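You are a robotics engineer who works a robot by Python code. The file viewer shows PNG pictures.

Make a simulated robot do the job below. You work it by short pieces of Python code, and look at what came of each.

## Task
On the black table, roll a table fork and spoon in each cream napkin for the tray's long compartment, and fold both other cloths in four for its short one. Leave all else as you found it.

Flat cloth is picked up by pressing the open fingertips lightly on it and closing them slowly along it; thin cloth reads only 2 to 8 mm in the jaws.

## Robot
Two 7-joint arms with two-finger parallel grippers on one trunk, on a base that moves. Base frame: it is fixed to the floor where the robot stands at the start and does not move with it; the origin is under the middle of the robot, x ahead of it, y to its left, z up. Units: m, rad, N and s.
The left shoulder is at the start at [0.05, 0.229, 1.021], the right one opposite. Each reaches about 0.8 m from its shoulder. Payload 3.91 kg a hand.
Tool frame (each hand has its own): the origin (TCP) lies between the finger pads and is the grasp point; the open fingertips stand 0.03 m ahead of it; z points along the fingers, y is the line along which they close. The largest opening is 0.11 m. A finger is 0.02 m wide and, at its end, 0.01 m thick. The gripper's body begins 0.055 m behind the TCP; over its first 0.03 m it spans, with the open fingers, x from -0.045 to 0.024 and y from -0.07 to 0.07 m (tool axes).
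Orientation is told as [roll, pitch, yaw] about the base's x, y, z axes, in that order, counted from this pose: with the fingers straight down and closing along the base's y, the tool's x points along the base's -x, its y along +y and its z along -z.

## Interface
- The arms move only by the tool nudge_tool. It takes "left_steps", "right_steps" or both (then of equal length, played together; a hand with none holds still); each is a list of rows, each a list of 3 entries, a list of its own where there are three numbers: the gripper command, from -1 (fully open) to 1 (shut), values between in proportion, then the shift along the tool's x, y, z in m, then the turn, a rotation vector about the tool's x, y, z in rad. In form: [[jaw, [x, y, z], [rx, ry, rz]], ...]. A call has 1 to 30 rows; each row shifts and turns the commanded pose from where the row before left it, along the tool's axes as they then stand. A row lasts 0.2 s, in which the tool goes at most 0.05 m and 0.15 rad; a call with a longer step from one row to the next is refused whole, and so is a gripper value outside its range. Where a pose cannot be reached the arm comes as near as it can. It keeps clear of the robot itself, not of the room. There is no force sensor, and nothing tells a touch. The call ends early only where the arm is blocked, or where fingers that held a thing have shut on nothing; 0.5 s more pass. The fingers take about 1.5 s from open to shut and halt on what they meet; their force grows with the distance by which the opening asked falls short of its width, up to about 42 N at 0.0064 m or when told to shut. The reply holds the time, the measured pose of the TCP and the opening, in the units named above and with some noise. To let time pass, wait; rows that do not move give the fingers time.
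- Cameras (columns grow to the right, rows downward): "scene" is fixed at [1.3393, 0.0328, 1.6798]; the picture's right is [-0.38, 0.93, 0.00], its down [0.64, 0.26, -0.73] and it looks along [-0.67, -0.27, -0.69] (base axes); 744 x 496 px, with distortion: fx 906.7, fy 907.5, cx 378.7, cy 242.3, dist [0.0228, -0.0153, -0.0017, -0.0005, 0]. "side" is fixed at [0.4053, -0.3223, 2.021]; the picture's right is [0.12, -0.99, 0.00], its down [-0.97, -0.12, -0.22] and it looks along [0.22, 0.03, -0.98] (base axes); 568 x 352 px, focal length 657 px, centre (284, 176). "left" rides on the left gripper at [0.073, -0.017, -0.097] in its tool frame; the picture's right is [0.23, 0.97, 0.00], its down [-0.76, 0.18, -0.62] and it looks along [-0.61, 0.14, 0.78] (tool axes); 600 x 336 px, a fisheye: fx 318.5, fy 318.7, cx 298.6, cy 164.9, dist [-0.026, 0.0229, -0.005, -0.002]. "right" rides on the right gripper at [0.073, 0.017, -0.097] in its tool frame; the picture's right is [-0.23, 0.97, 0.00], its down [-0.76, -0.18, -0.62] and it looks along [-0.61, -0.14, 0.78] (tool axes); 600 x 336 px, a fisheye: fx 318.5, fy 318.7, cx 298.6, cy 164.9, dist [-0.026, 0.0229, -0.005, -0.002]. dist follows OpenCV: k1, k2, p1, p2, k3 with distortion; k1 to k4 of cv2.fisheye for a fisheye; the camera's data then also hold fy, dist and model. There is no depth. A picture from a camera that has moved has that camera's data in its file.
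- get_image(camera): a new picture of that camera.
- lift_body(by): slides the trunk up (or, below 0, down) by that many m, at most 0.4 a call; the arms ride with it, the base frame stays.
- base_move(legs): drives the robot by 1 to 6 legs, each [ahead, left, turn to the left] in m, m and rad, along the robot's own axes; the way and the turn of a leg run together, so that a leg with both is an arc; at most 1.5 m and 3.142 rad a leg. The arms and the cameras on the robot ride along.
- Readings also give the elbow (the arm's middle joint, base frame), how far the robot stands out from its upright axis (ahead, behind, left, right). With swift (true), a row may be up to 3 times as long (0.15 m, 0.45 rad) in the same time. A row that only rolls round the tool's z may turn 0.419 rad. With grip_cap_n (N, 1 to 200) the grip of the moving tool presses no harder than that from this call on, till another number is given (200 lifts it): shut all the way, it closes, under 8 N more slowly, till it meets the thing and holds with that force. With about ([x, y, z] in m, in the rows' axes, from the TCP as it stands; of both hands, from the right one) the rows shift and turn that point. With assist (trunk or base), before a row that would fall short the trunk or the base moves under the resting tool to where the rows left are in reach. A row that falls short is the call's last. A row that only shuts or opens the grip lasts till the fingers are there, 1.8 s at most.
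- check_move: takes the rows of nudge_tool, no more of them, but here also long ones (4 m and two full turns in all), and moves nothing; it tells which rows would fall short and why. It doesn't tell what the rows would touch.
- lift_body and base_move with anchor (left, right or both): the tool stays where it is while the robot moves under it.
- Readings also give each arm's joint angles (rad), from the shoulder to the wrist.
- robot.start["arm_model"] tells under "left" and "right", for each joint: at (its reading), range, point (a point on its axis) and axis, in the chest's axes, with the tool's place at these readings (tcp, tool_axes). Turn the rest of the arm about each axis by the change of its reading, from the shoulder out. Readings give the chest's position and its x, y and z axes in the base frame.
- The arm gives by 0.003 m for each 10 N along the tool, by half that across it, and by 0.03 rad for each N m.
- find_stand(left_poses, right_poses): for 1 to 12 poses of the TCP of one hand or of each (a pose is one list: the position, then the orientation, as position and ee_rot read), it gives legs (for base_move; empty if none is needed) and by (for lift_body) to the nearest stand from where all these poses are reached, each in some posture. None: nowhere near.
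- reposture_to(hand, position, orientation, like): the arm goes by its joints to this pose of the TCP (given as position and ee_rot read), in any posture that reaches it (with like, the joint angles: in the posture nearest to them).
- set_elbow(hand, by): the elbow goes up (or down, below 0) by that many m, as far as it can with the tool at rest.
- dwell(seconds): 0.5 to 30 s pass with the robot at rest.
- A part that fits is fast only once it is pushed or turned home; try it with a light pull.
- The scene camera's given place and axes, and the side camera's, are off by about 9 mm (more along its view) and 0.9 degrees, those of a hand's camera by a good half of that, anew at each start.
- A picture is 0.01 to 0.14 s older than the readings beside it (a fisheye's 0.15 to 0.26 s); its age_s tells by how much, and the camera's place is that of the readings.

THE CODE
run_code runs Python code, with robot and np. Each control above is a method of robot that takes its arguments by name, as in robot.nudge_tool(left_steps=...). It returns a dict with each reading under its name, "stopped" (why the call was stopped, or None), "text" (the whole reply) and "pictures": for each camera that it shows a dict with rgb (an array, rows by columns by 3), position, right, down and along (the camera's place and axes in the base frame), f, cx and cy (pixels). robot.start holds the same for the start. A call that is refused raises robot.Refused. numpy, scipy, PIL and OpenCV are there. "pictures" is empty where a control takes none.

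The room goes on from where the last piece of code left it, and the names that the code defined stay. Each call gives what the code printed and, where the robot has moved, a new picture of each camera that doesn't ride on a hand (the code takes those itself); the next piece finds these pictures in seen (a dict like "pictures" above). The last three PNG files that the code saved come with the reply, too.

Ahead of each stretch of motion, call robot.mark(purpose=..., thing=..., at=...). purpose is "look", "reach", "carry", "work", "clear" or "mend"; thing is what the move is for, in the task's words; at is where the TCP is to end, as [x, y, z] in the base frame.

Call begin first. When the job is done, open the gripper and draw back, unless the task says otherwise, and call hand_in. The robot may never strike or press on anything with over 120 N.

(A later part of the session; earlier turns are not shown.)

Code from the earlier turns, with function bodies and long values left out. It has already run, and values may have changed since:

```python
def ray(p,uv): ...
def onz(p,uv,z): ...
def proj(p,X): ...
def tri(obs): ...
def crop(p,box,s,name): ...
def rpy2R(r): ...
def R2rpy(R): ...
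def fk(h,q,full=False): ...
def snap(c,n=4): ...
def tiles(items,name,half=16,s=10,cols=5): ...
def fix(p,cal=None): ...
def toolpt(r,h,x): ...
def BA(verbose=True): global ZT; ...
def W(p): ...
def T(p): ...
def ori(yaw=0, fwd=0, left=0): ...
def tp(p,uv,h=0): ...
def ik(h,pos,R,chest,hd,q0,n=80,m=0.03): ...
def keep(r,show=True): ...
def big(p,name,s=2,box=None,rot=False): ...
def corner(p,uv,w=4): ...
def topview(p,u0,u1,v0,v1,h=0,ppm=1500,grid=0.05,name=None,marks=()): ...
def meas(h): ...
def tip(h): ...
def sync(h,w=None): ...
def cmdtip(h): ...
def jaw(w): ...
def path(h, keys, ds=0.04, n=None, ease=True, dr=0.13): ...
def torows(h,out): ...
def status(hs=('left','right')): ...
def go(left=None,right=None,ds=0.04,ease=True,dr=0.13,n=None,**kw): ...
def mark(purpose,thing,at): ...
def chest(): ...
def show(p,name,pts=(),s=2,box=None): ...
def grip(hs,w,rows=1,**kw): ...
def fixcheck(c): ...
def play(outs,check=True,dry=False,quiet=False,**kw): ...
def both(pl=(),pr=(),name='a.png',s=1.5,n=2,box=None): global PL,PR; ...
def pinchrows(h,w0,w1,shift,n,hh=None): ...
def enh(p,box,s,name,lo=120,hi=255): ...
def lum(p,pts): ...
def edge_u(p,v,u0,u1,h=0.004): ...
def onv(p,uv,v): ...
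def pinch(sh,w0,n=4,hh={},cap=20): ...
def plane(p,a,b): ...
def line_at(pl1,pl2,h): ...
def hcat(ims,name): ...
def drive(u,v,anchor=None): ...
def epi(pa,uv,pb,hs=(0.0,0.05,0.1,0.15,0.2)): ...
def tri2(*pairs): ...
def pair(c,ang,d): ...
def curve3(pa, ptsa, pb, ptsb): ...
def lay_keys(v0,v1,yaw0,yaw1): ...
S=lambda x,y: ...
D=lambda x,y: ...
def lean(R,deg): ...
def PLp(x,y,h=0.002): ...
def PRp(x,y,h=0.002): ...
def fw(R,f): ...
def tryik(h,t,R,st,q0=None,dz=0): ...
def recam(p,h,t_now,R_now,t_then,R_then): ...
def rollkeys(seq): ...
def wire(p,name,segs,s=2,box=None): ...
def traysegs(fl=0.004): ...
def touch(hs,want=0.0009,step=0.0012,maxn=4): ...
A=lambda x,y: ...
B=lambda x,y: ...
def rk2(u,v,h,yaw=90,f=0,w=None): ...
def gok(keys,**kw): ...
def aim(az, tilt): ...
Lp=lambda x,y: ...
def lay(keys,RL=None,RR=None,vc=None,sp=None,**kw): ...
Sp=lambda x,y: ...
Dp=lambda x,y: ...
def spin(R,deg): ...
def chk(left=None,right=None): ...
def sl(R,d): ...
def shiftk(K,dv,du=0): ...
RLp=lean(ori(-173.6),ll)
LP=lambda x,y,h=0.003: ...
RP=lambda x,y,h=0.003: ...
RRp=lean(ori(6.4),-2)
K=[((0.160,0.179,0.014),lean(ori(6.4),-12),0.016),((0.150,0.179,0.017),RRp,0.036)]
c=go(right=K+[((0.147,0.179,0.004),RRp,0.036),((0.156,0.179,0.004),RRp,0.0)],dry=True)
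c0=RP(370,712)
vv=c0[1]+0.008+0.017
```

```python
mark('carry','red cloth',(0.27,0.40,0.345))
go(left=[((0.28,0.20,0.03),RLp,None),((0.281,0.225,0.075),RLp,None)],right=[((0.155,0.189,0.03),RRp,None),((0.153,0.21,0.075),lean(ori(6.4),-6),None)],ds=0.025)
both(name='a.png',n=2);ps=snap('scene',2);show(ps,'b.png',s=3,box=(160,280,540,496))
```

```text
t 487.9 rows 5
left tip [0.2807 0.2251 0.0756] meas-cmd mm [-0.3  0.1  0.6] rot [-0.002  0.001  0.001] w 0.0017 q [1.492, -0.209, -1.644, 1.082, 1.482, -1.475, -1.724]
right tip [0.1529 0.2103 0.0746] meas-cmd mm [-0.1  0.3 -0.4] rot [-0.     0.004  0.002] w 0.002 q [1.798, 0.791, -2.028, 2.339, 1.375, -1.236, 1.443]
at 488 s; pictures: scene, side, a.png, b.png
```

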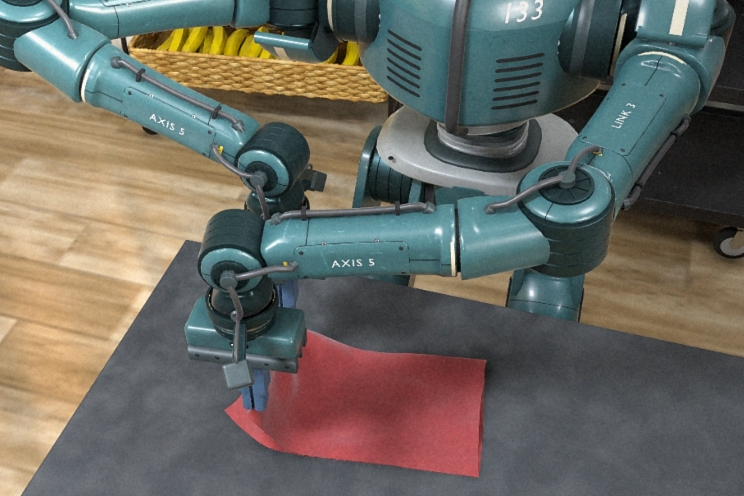

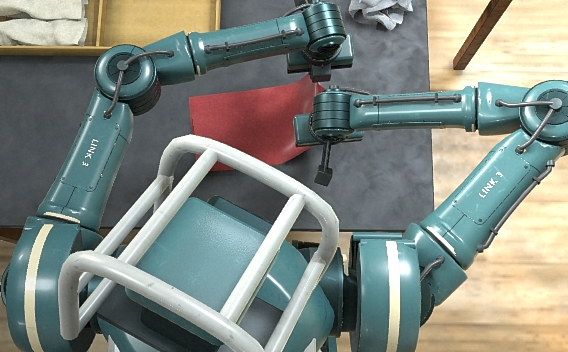

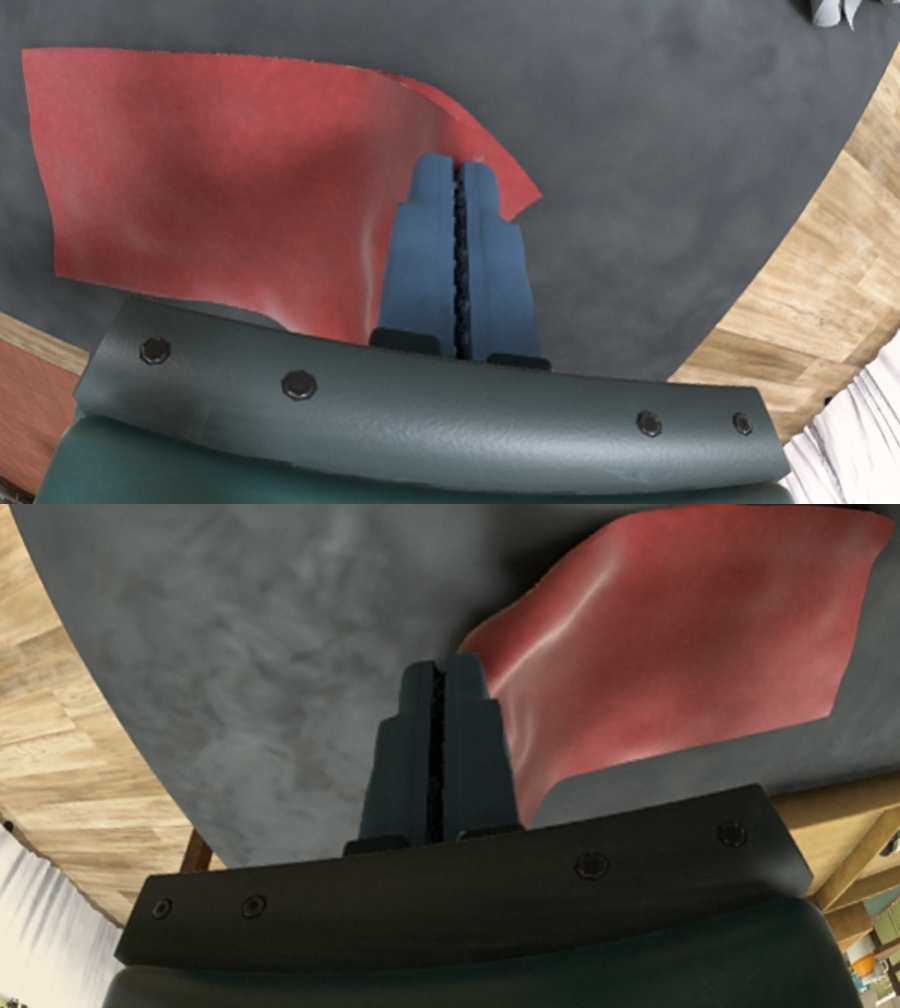

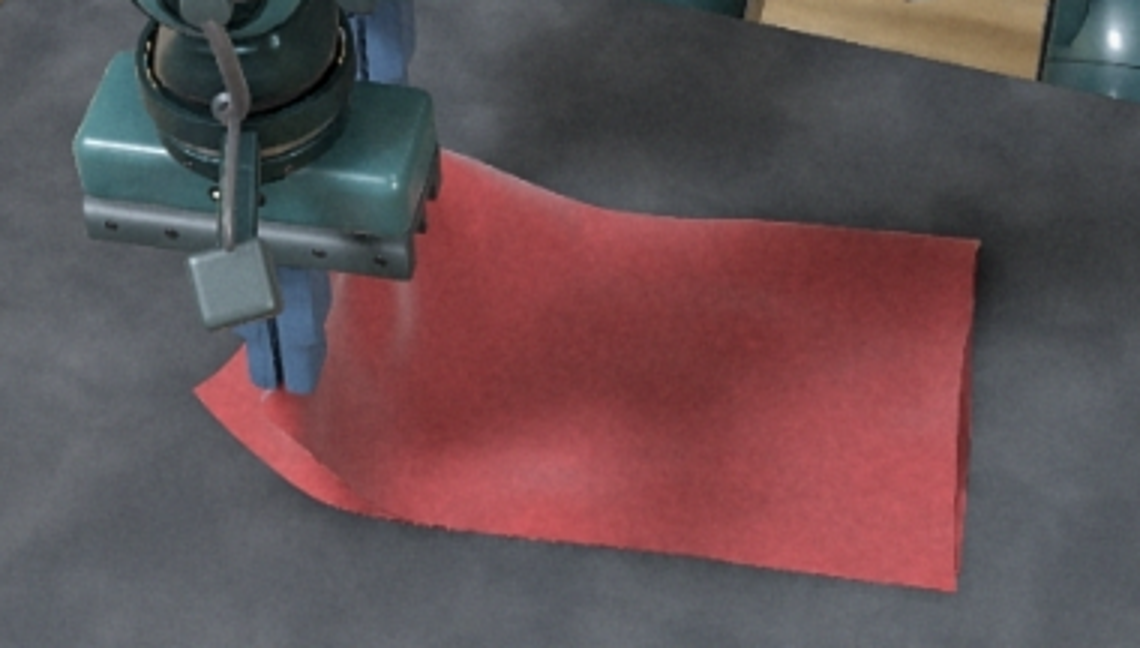

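```python
def two(c,ang,f=0,sp=0.128,ll=0,lr=-6,w=None):
    pl,pr=pair(c,ang,sp)
    return (pl,fw(lean(ori(ang-180),ll),f),w),(pr,fw(lean(ori(ang),lr),f),w)
def gotwo(keys,**kw):
    ks=[two(*k) for k in keys]
    return go(left=[k[0] for k in ks],right=[k[1] for k in ks],**kw)
K=[((0.21,0.31,0.19),15),((0.21,0.385,0.30),42),((0.26,0.40,0.34),90,8)]
c=gotwo(K,dry=True,ds=0.035,dr=0.13)
if fixcheck(c):
    gotwo(K,ds=0.035,dr=0.13)
    drive(-0.176,0.49)
    both(name='a.png',n=1)
```

```text
17 every row is in reach
t 491.8 rows 17
left tip [0.2595 0.464  0.3397] meas-cmd mm [-0.5 -0.  -0.3] rot [-0.     0.002  0.   ] w 0.0017 q [2.056, 0.532, -1.506, 1.693, 1.904, -1.768, -0.367]
right tip [0.2596 0.337  0.3395] meas-cmd mm [-0.4  1.  -0.5] rot [ 0.    -0.003 -0.003] w 0.002 q [1.993, 0.368, -1.428, 1.607, 1.878, -1.696, -0.276]
stopped None chest [-0.1754  0.4879  0.3456] -0.0025029478425246388
left tip [0.2622 0.5892 0.3397] meas-cmd mm [0. 0. 0.] rot [0. 0. 0.] w 0.0017 q [2.056, 0.532, -1.506, 1.693, 1.904, -1.768, -0.368]
right tip [0.2624 0.4621 0.3391] meas-cmd mm [0. 0. 0.] rot [0. 0. 0.] w 0.002 q [1.993, 0.368, -1.428, 1.607, 1.878, -1.696, -0.274]
at 496 s; pictures: scene, side, a.png
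```

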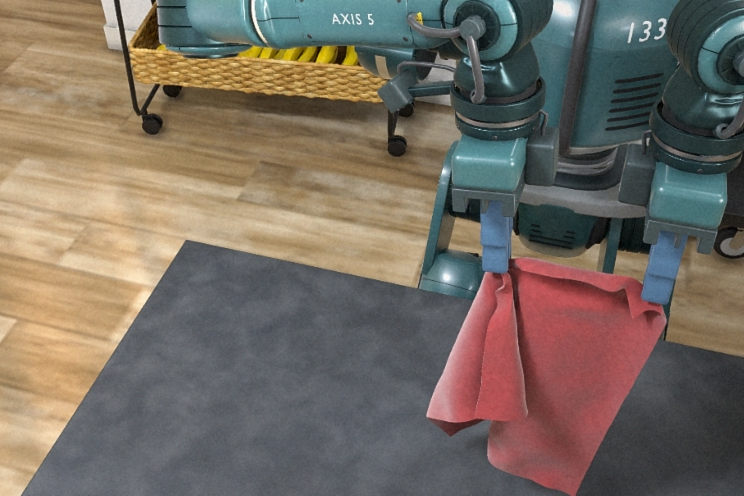

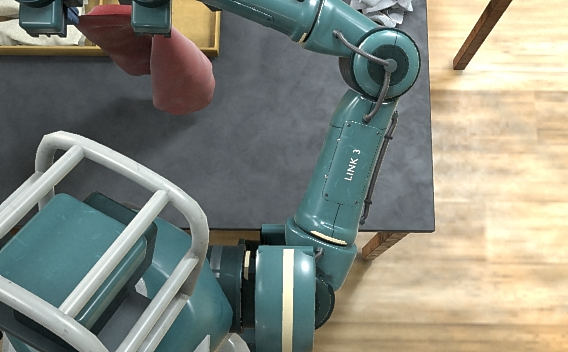

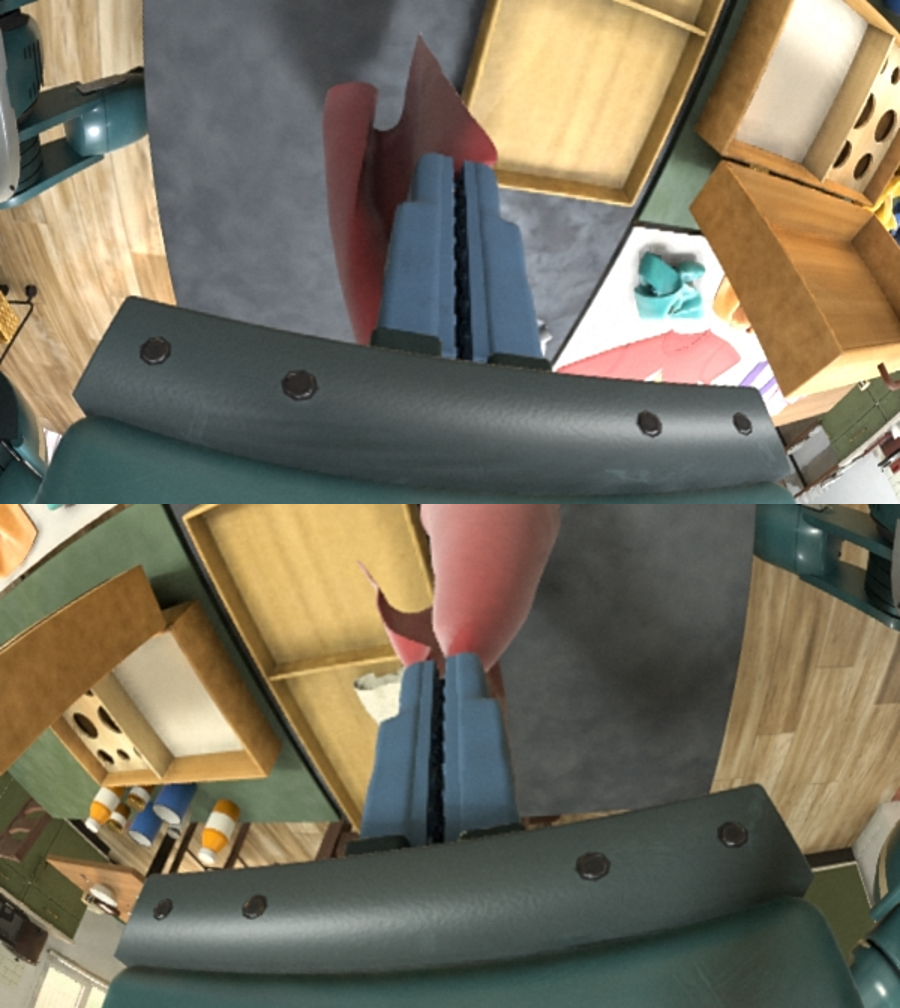

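```python
both(name='a.png',n=2);ps=snap('scene',3);pd=snap('side',3)
show(ps,'b.png',s=4,box=(400,220,700,496));show(pd,'c.png',s=6,box=(50,0,250,130))
```

```text
at 497 s; pictures: a.png, b.png, c.png
```

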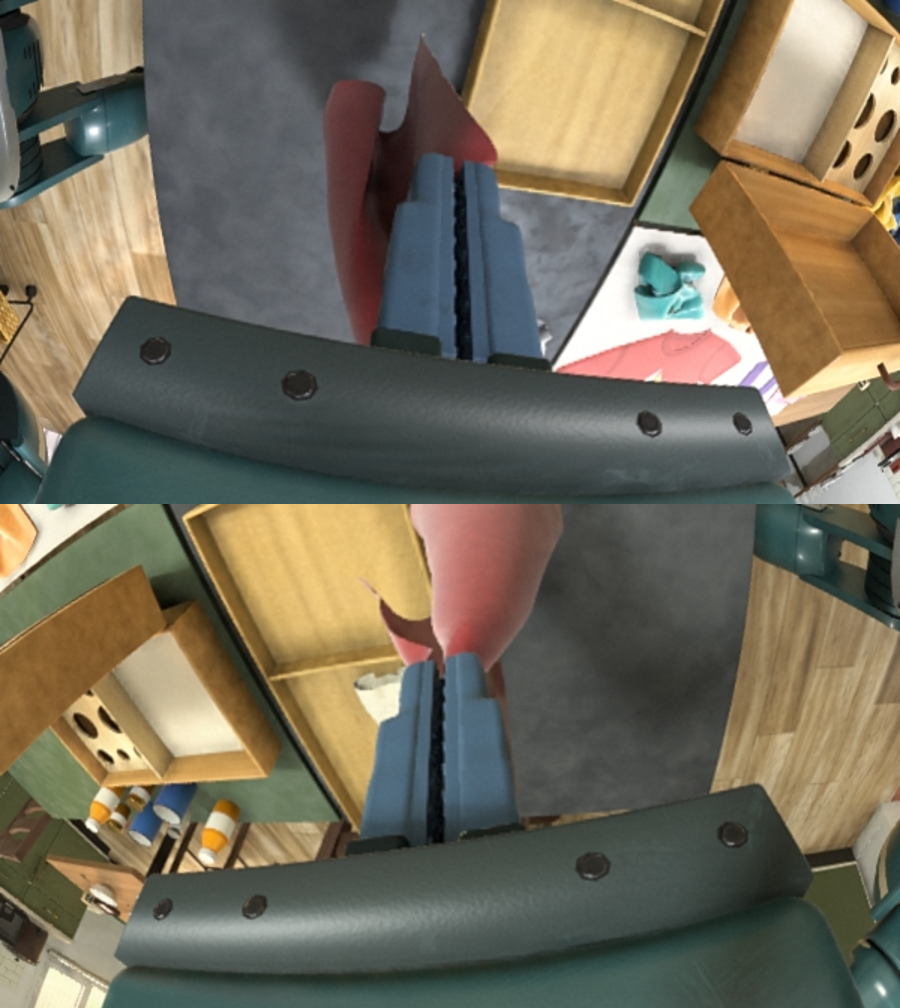

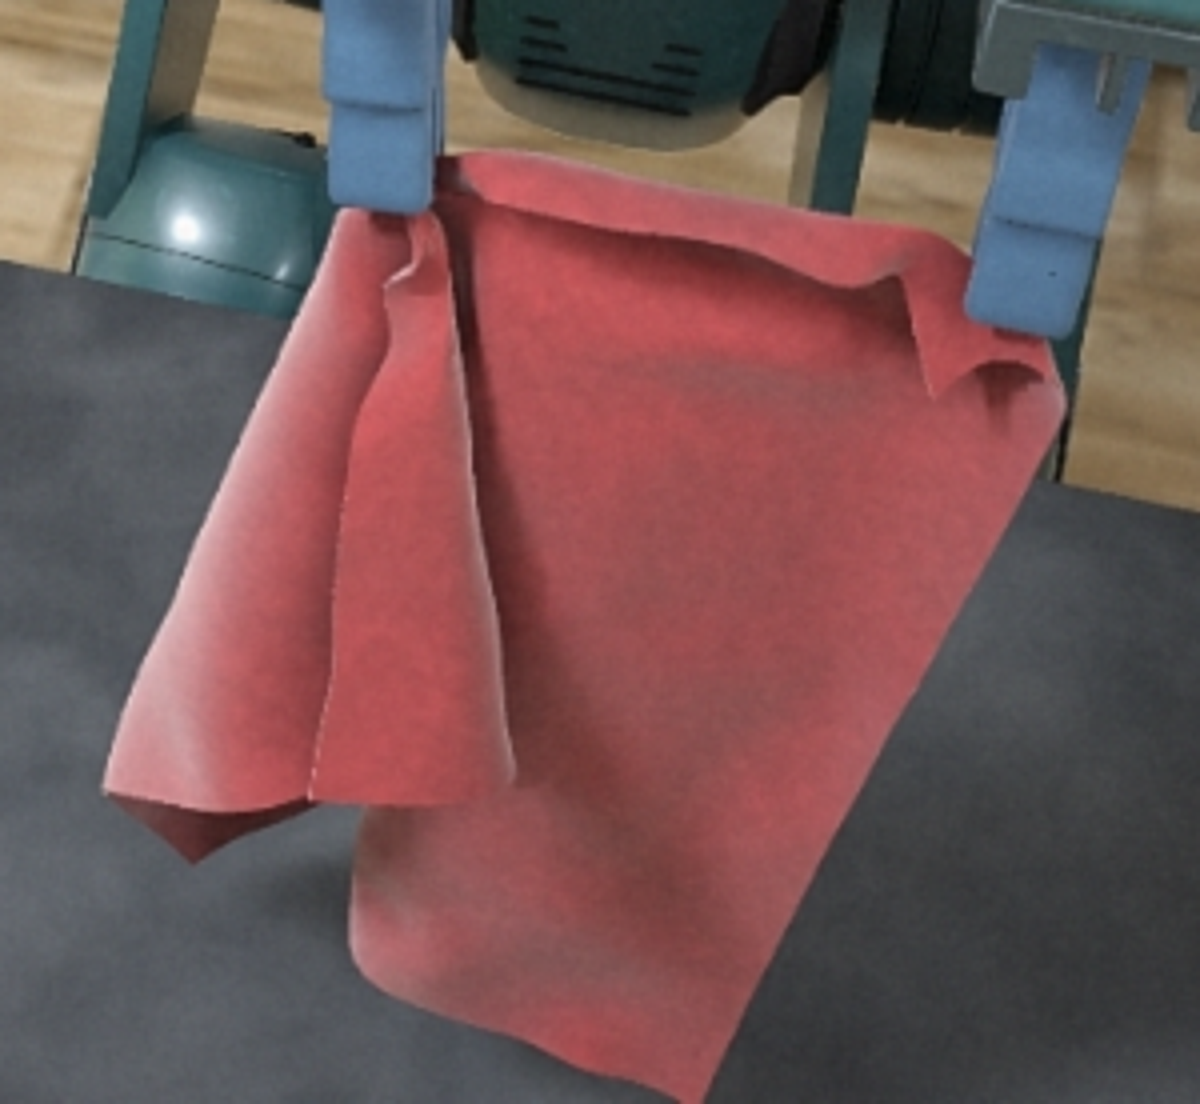

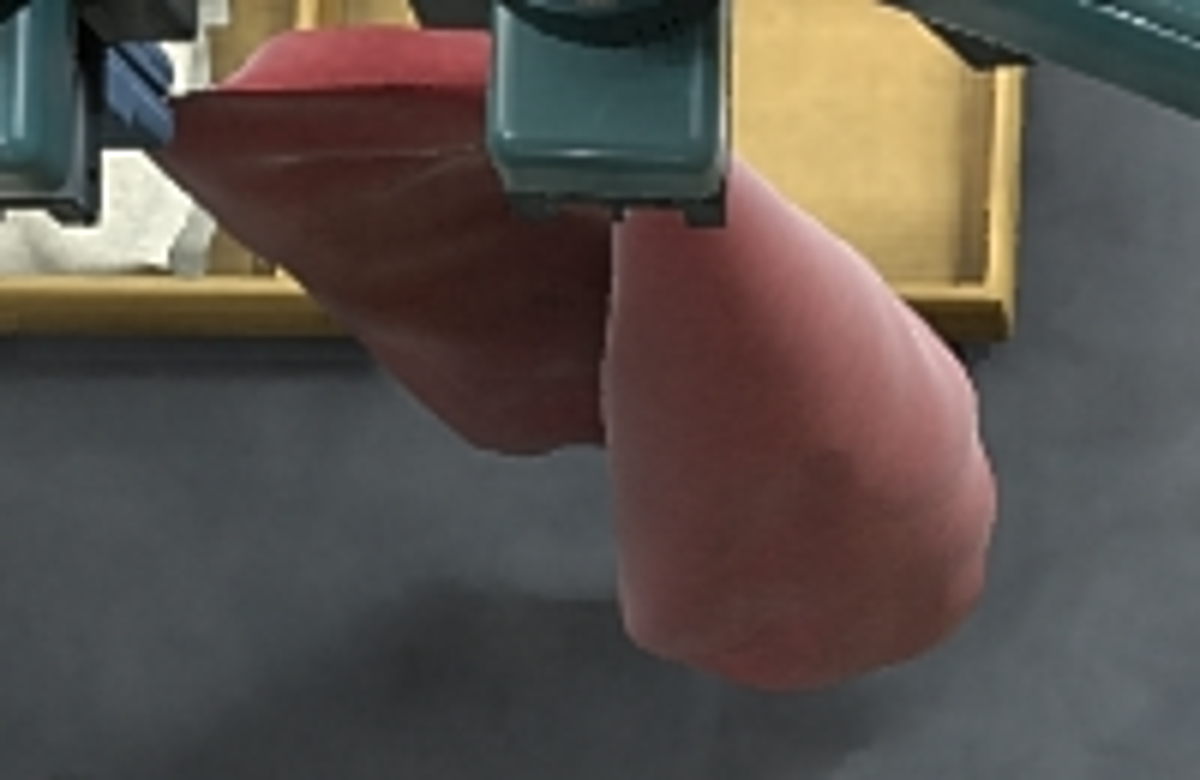

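```python
mark('mend','red cloth',(0.23,0.36,0.20))
KL=[((0.255,0.56,0.44),aim(-90,18),None)]
KR=[((0.255,0.47,0.36),aim(90,35),None)]
KR2=[((0.25,0.445,0.365),aim(90,38),0.03),((0.235,0.37,0.30),aim(88,45),0.06),((0.225,0.35,0.21),aim(85,48),0.075)]
c=go(left=KL+KL*3,right=KR+KR2,dry=True,ds=0.035)
if fixcheck(c):
    go(left=KL,right=KR,ds=0.035,quiet=True)
    go(right=[((0.254,0.468,0.361),aim(90,35),0.025)],n=2,quiet=True)
    go(right=KR2,ds=0.04)
```

```text
13 every row is in reach
t 502.9 rows 7
right tip [0.2243 0.3507 0.2099] meas-cmd mm [-0.7  0.7 -0.1] rot [-0.    -0.003  0.002] w 0.0752 q [1.276, 1.199, -1.19, 2.079, 2.058, -1.047, -0.742]
at 503 s; pictures: scene, side
```

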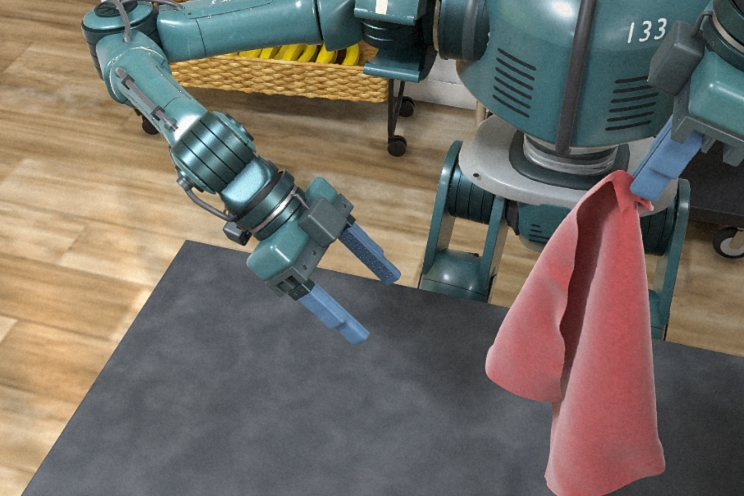

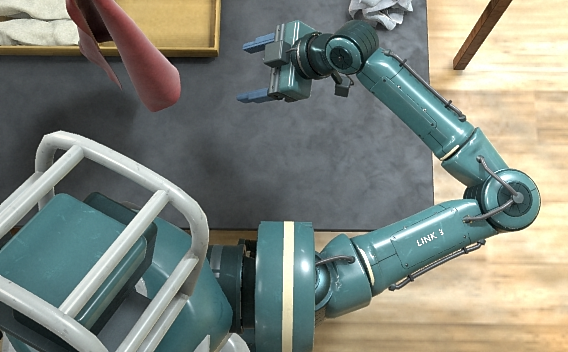

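```python
PR=snap('right',2);ps=snap('scene',2);pd=snap('side',2)
show(PR,'a.png',s=4,box=(130,10,460,260));show(ps,'b.png',s=3,box=(400,130,744,496));show(pd,'c.png',s=6,box=(50,0,250,130))
```

```text
at 505 s; pictures: a.png, b.png, c.png
```

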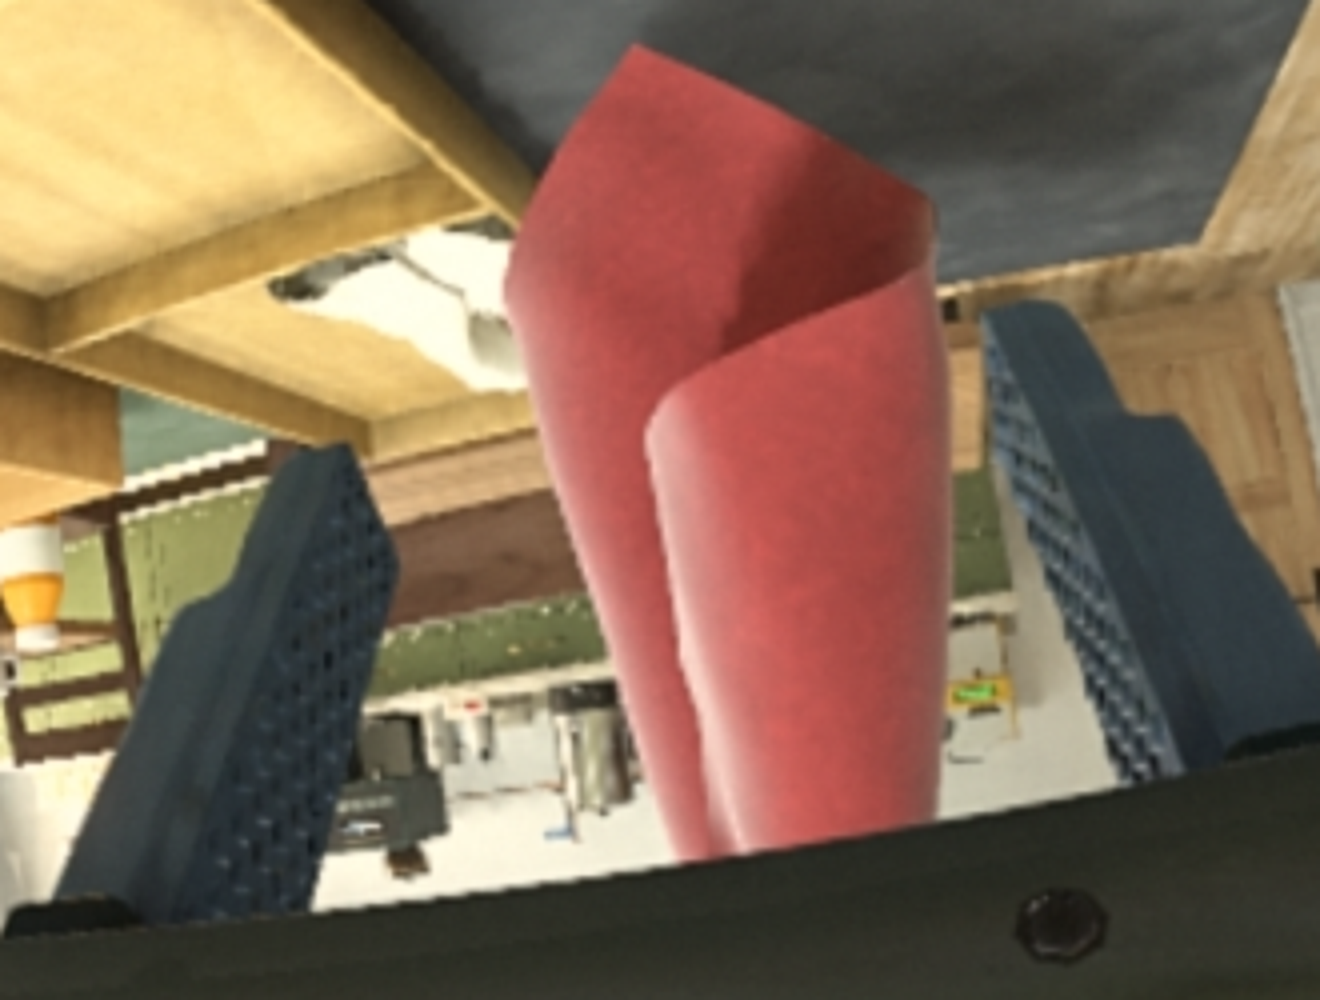

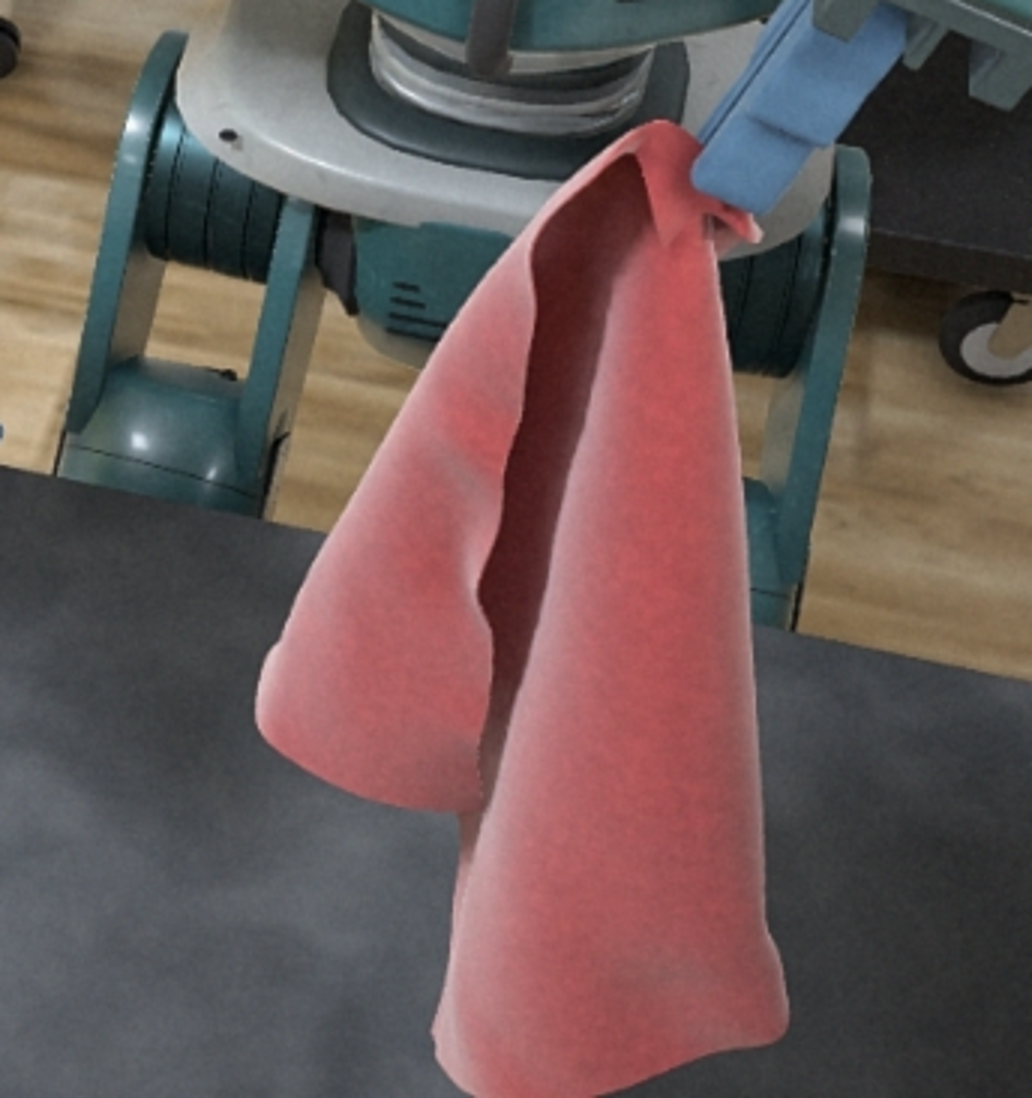

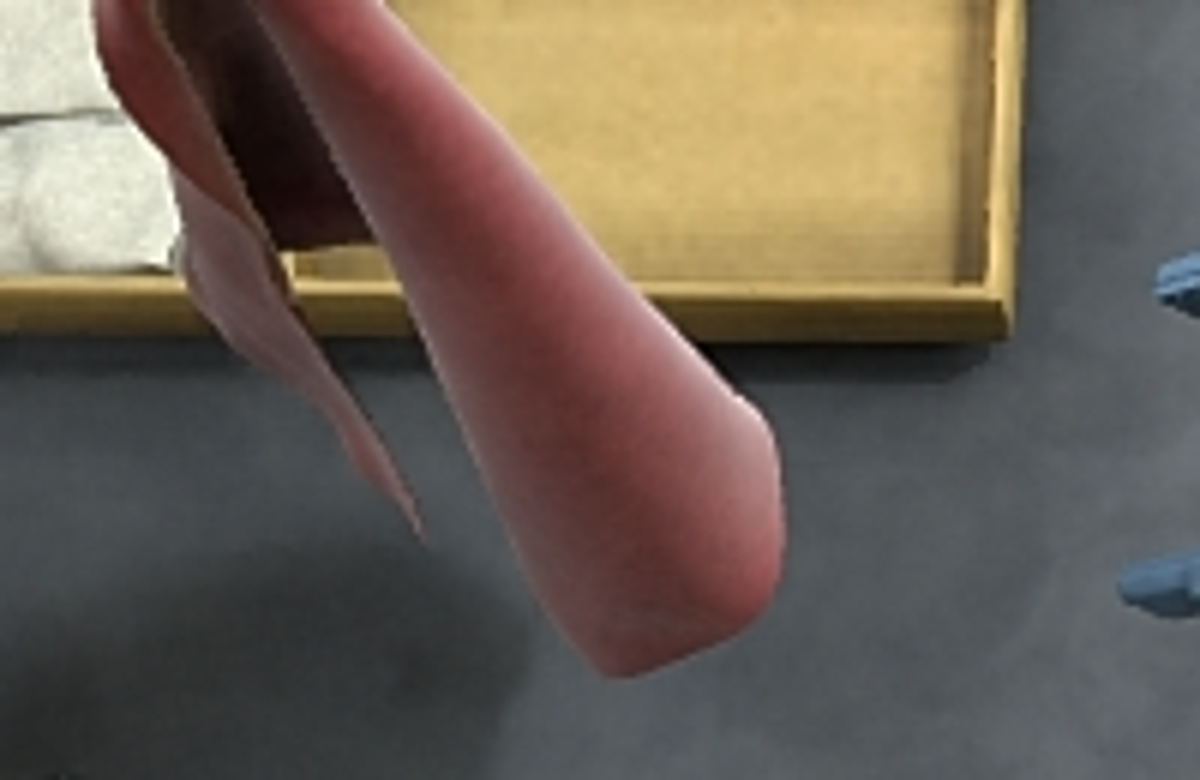

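```python
KL=[((0.235,0.57,0.43),aim(-5,24),None)]
KR=[((0.21,0.37,0.21),aim(90,52),0.06)]
c=go(left=KL,right=KR,dry=True,ds=0.03,dr=0.11)
if fixcheck(c): go(left=KL,right=KR,ds=0.03,dr=0.11)
```

```text
15 every row is in reach
t 508.6 rows 15
left tip [0.2354 0.5707 0.4294] meas-cmd mm [ 0.4  0.7 -0.6] rot [-0.002 -0.001  0.001] w 0.0017 q [2.396, 0.531, -1.59, 1.772, 1.963, -1.648, 1.183]
right tip [0.2099 0.3699 0.2102] meas-cmd mm [-0.1 -0.1  0.2] rot [-0.006  0.    -0.004] w 0.0591 q [1.26, 1.178, -1.204, 2.089, 2.129, -1.016, -0.827]
at 509 s; pictures: scene, side
```

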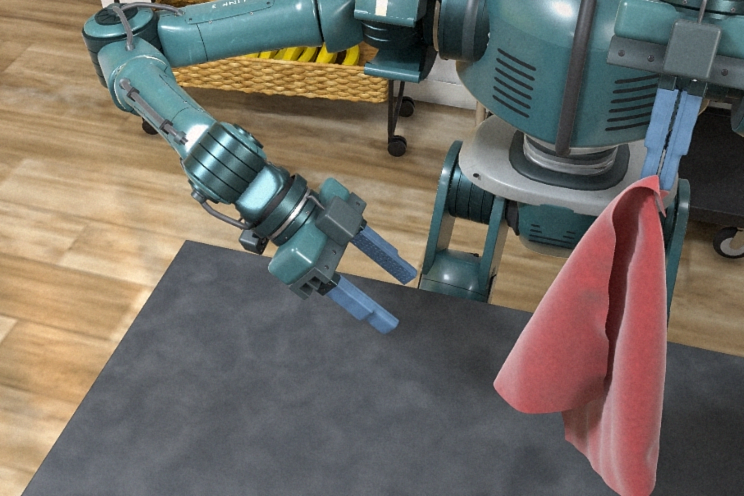

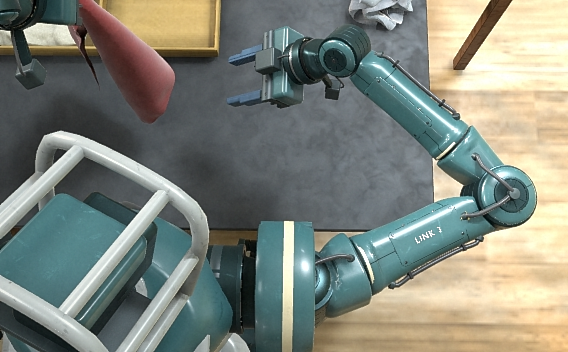

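```python
PR=snap('right',2);ps=snap('scene',2);pd=snap('side',2)
show(PR,'a.png',s=4,box=(130,10,460,260));show(ps,'b.png',s=3,box=(400,130,744,496));show(pd,'c.png',s=6,box=(50,0,250,130))
```

```text
at 512 s; pictures: a.png, b.png, c.png
```

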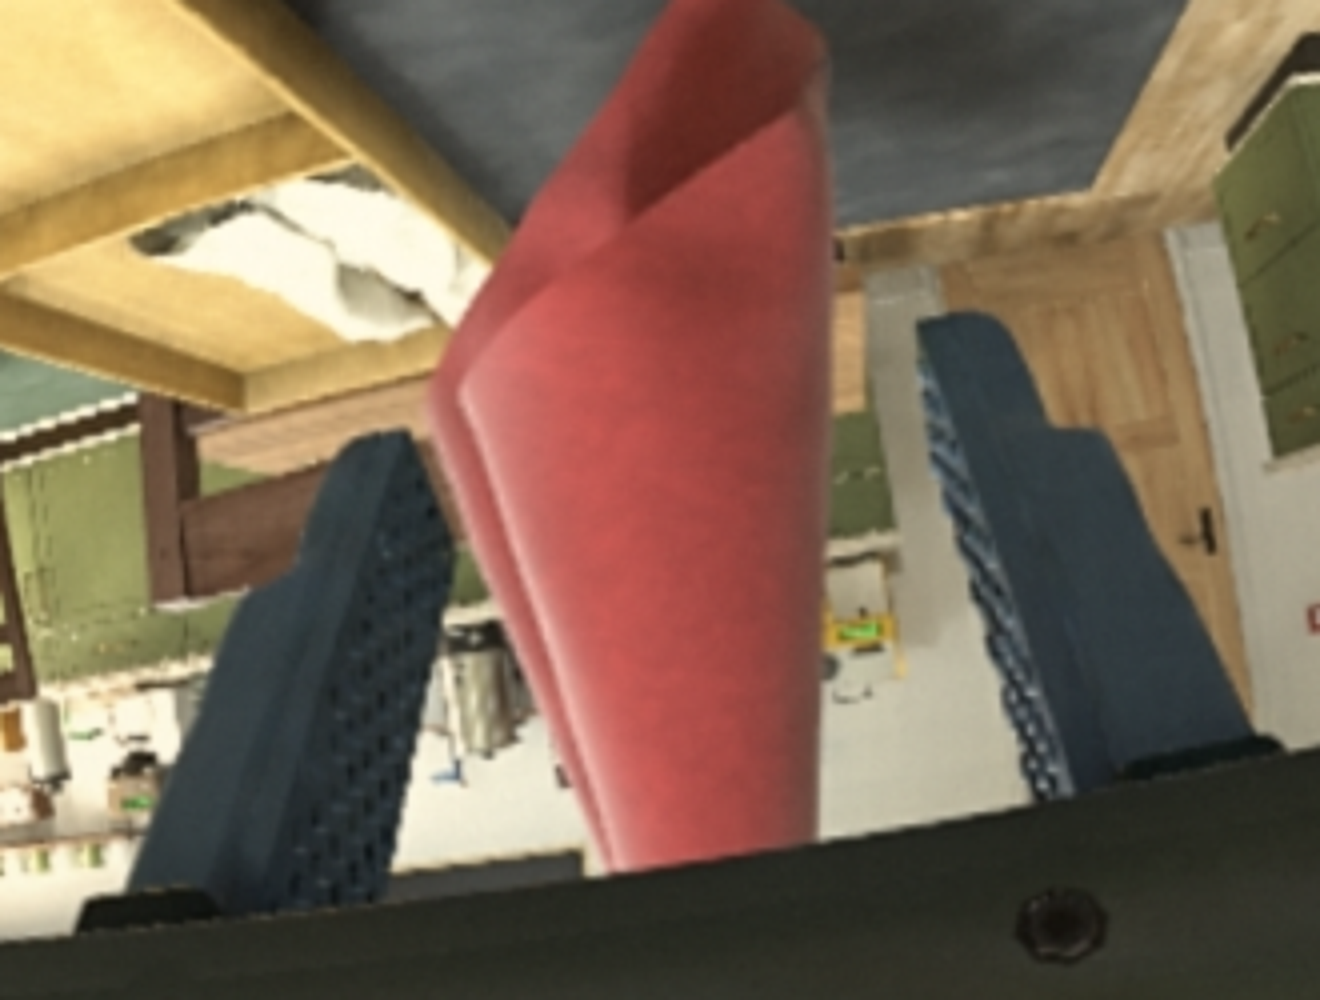

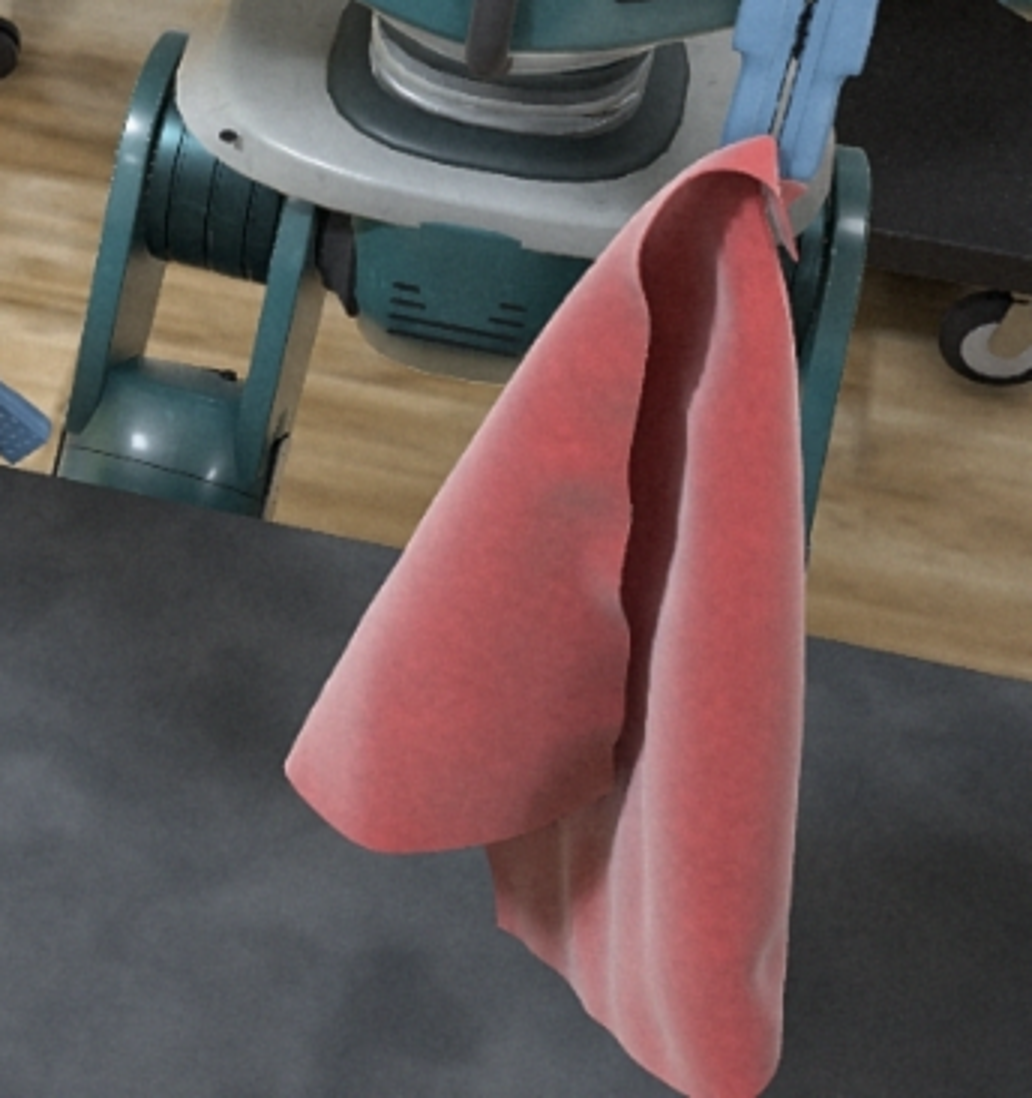

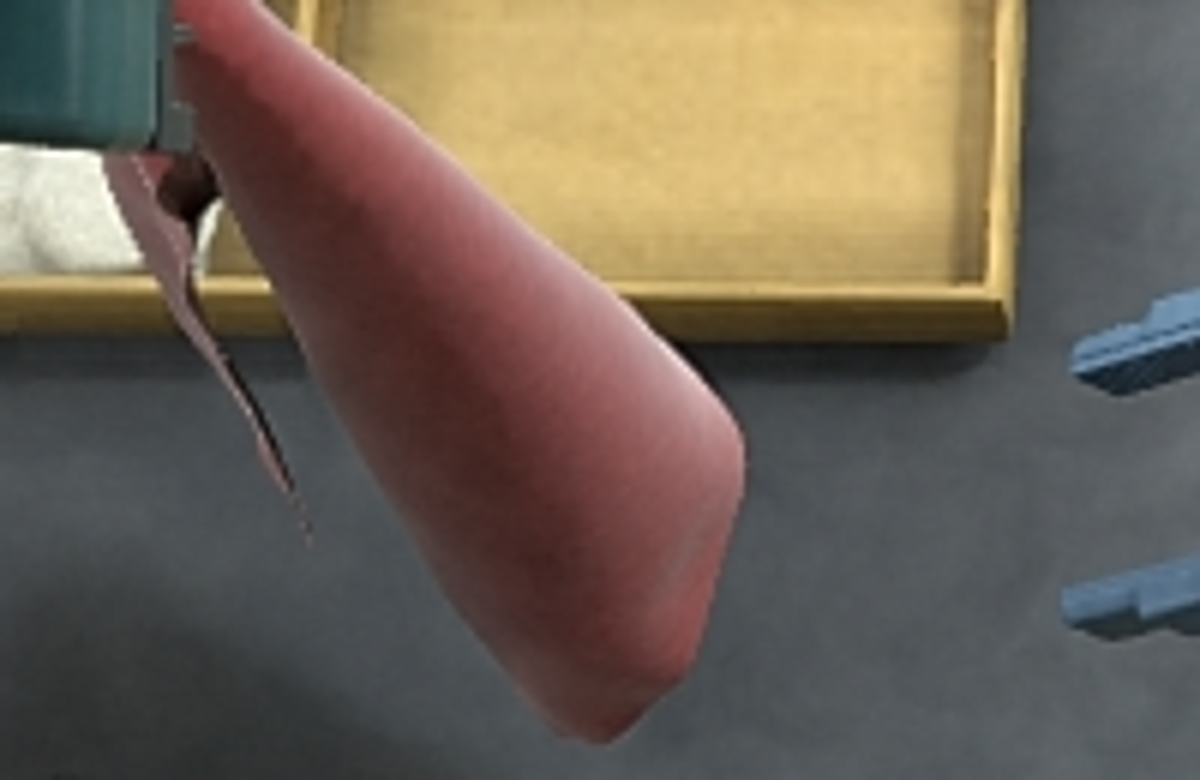

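```python
Sp=lambda x,y:(400+x/3,130+y/3);Dp=lambda x,y:(50+x/6,y/6);Rp=lambda x,y:(130+x/4,10+y/4)
print('fin?',tri2((pd,Dp(312,545)),(ps,Sp(500,925))))
for h in (0.0,0.03,0.06): print('scene pt',tp(ps,Sp(500,925),h))
for h in (0.12,0.15,0.18): print('fin',tp(pd,Dp(312,545),h),proj(fix(ps),W(tp(pd,Dp(312,545),h))))
print('cone tip',tri2((pd,Dp(745,450)),(ps,Sp(287,770))),tri2((pd,Dp(600,742)),(ps,Sp(287,770))))
for h in (0.14,0.16,0.18,0.2): print('right corner',tp(ps,Sp(612,790),h))
show(PR,'a.png',s=2.2)
```

```text
fin? (array([0.237 , 0.5797, 0.0991]), [0.0299, 0.0299])
scene pt [[0.1786 0.5551 0.    ]]
scene pt [[0.1997 0.5539 0.03  ]]
scene pt [[0.2208 0.5526 0.06  ]]
fin [[0.2247 0.6036 0.12  ]] [[625.97   419.6721]]
fin [[0.214  0.5946 0.15  ]] [[623.2425 391.0606]]
fin [[0.2034 0.5855 0.18  ]] [[620.4509 361.6955]]
cone tip (array([0.2439, 0.4726, 0.1501]), [0.0007, 0.0007]) (array([0.1825, 0.4959, 0.0828]), [0.0282, 0.0282])
right corner [[0.2142 0.5776 0.14  ]]
right corner [[0.2299 0.5759 0.16  ]]
right corner [[0.2457 0.5743 0.18  ]]
right corner [[0.2615 0.5727 0.2   ]]
at 512 s; pictures: a.png
```

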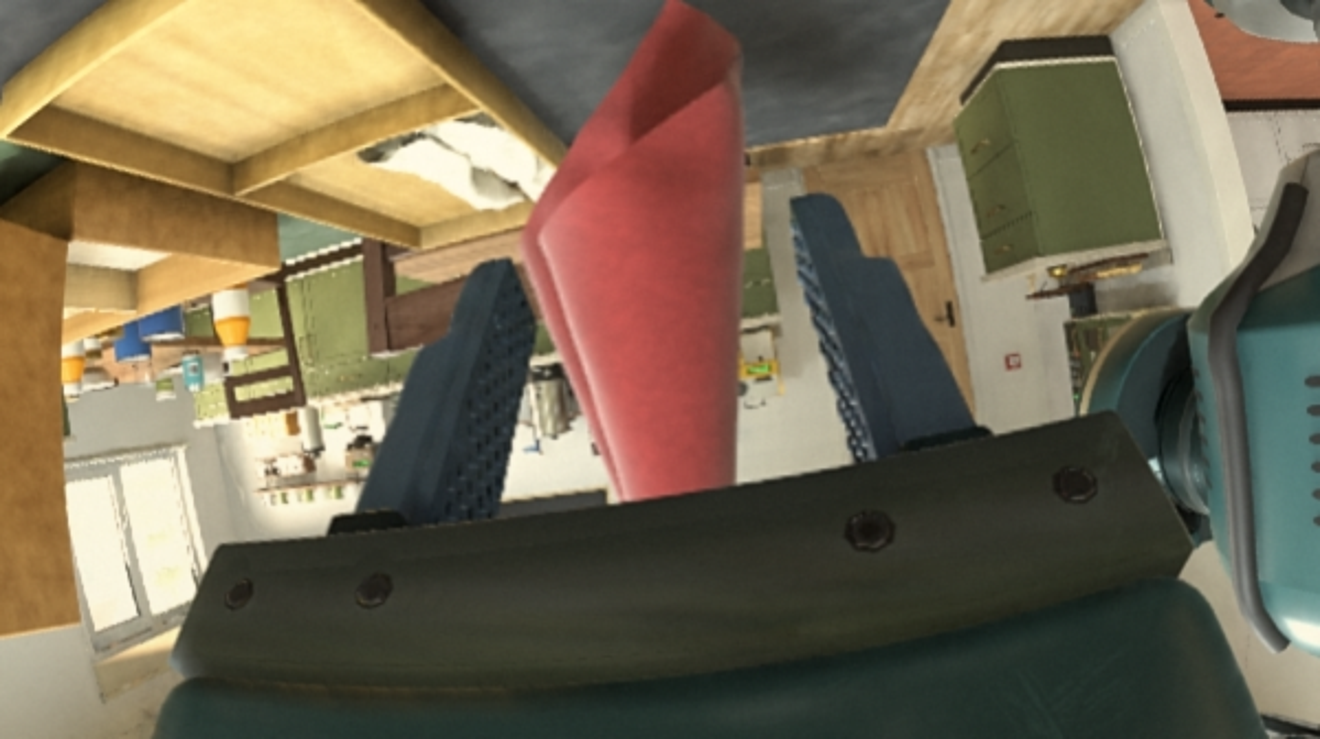

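```python
KL=[((0.31,0.52,0.445),aim(-5,34),None),((0.375,0.45,0.45),aim(-5,45),None)]
KR=[((0.205,0.385,0.215),aim(62,52),0.055),((0.265,0.43,0.21),aim(25,58),0.05)]
c=go(left=KL,right=KR,dry=True,ds=0.02,dr=0.11)
if fixcheck(c): go(left=KL,right=KR,ds=0.02,dr=0.11)
```

```text
12 right hand would fall short: row 8, 9 (row 8: joint 4 at its end (1 is at the shoulder); short by 0.009 m and 0.105 rad; another posture of the arm reaches the last pose; with assist the robot looks for a place from which the rows are in reach)
at 512 s; pictures: scene, side
```

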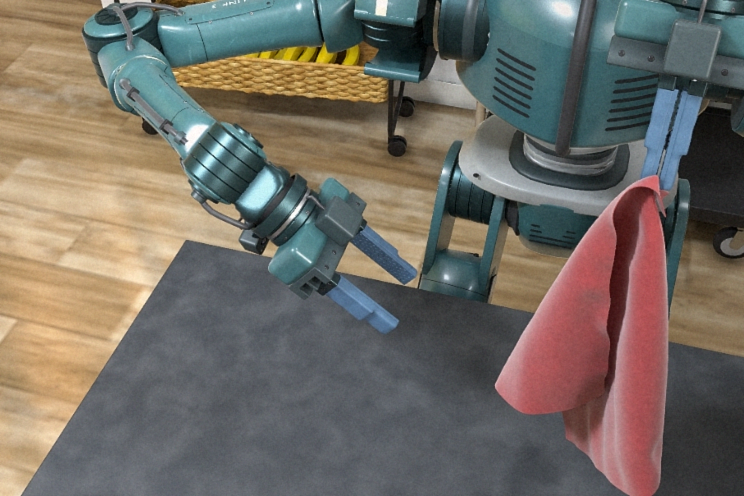

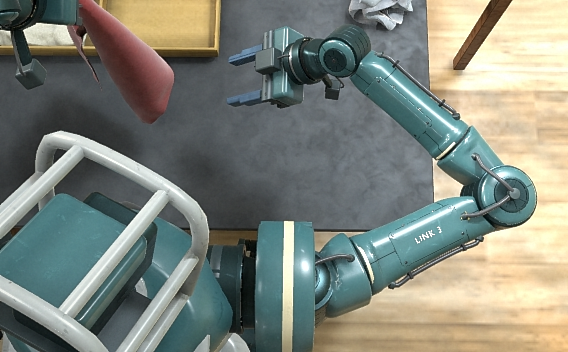

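```python
PR=snap('right',2);ps=snap('scene',2);pd=snap('side',2)
show(PR,'a.png',s=4,box=(130,10,460,260));show(ps,'b.png',s=3,box=(300,130,644,496));show(pd,'c.png',s=6,box=(110,0,310,130))
```

```text
at 512 s; pictures: a.png, b.png, c.png
```

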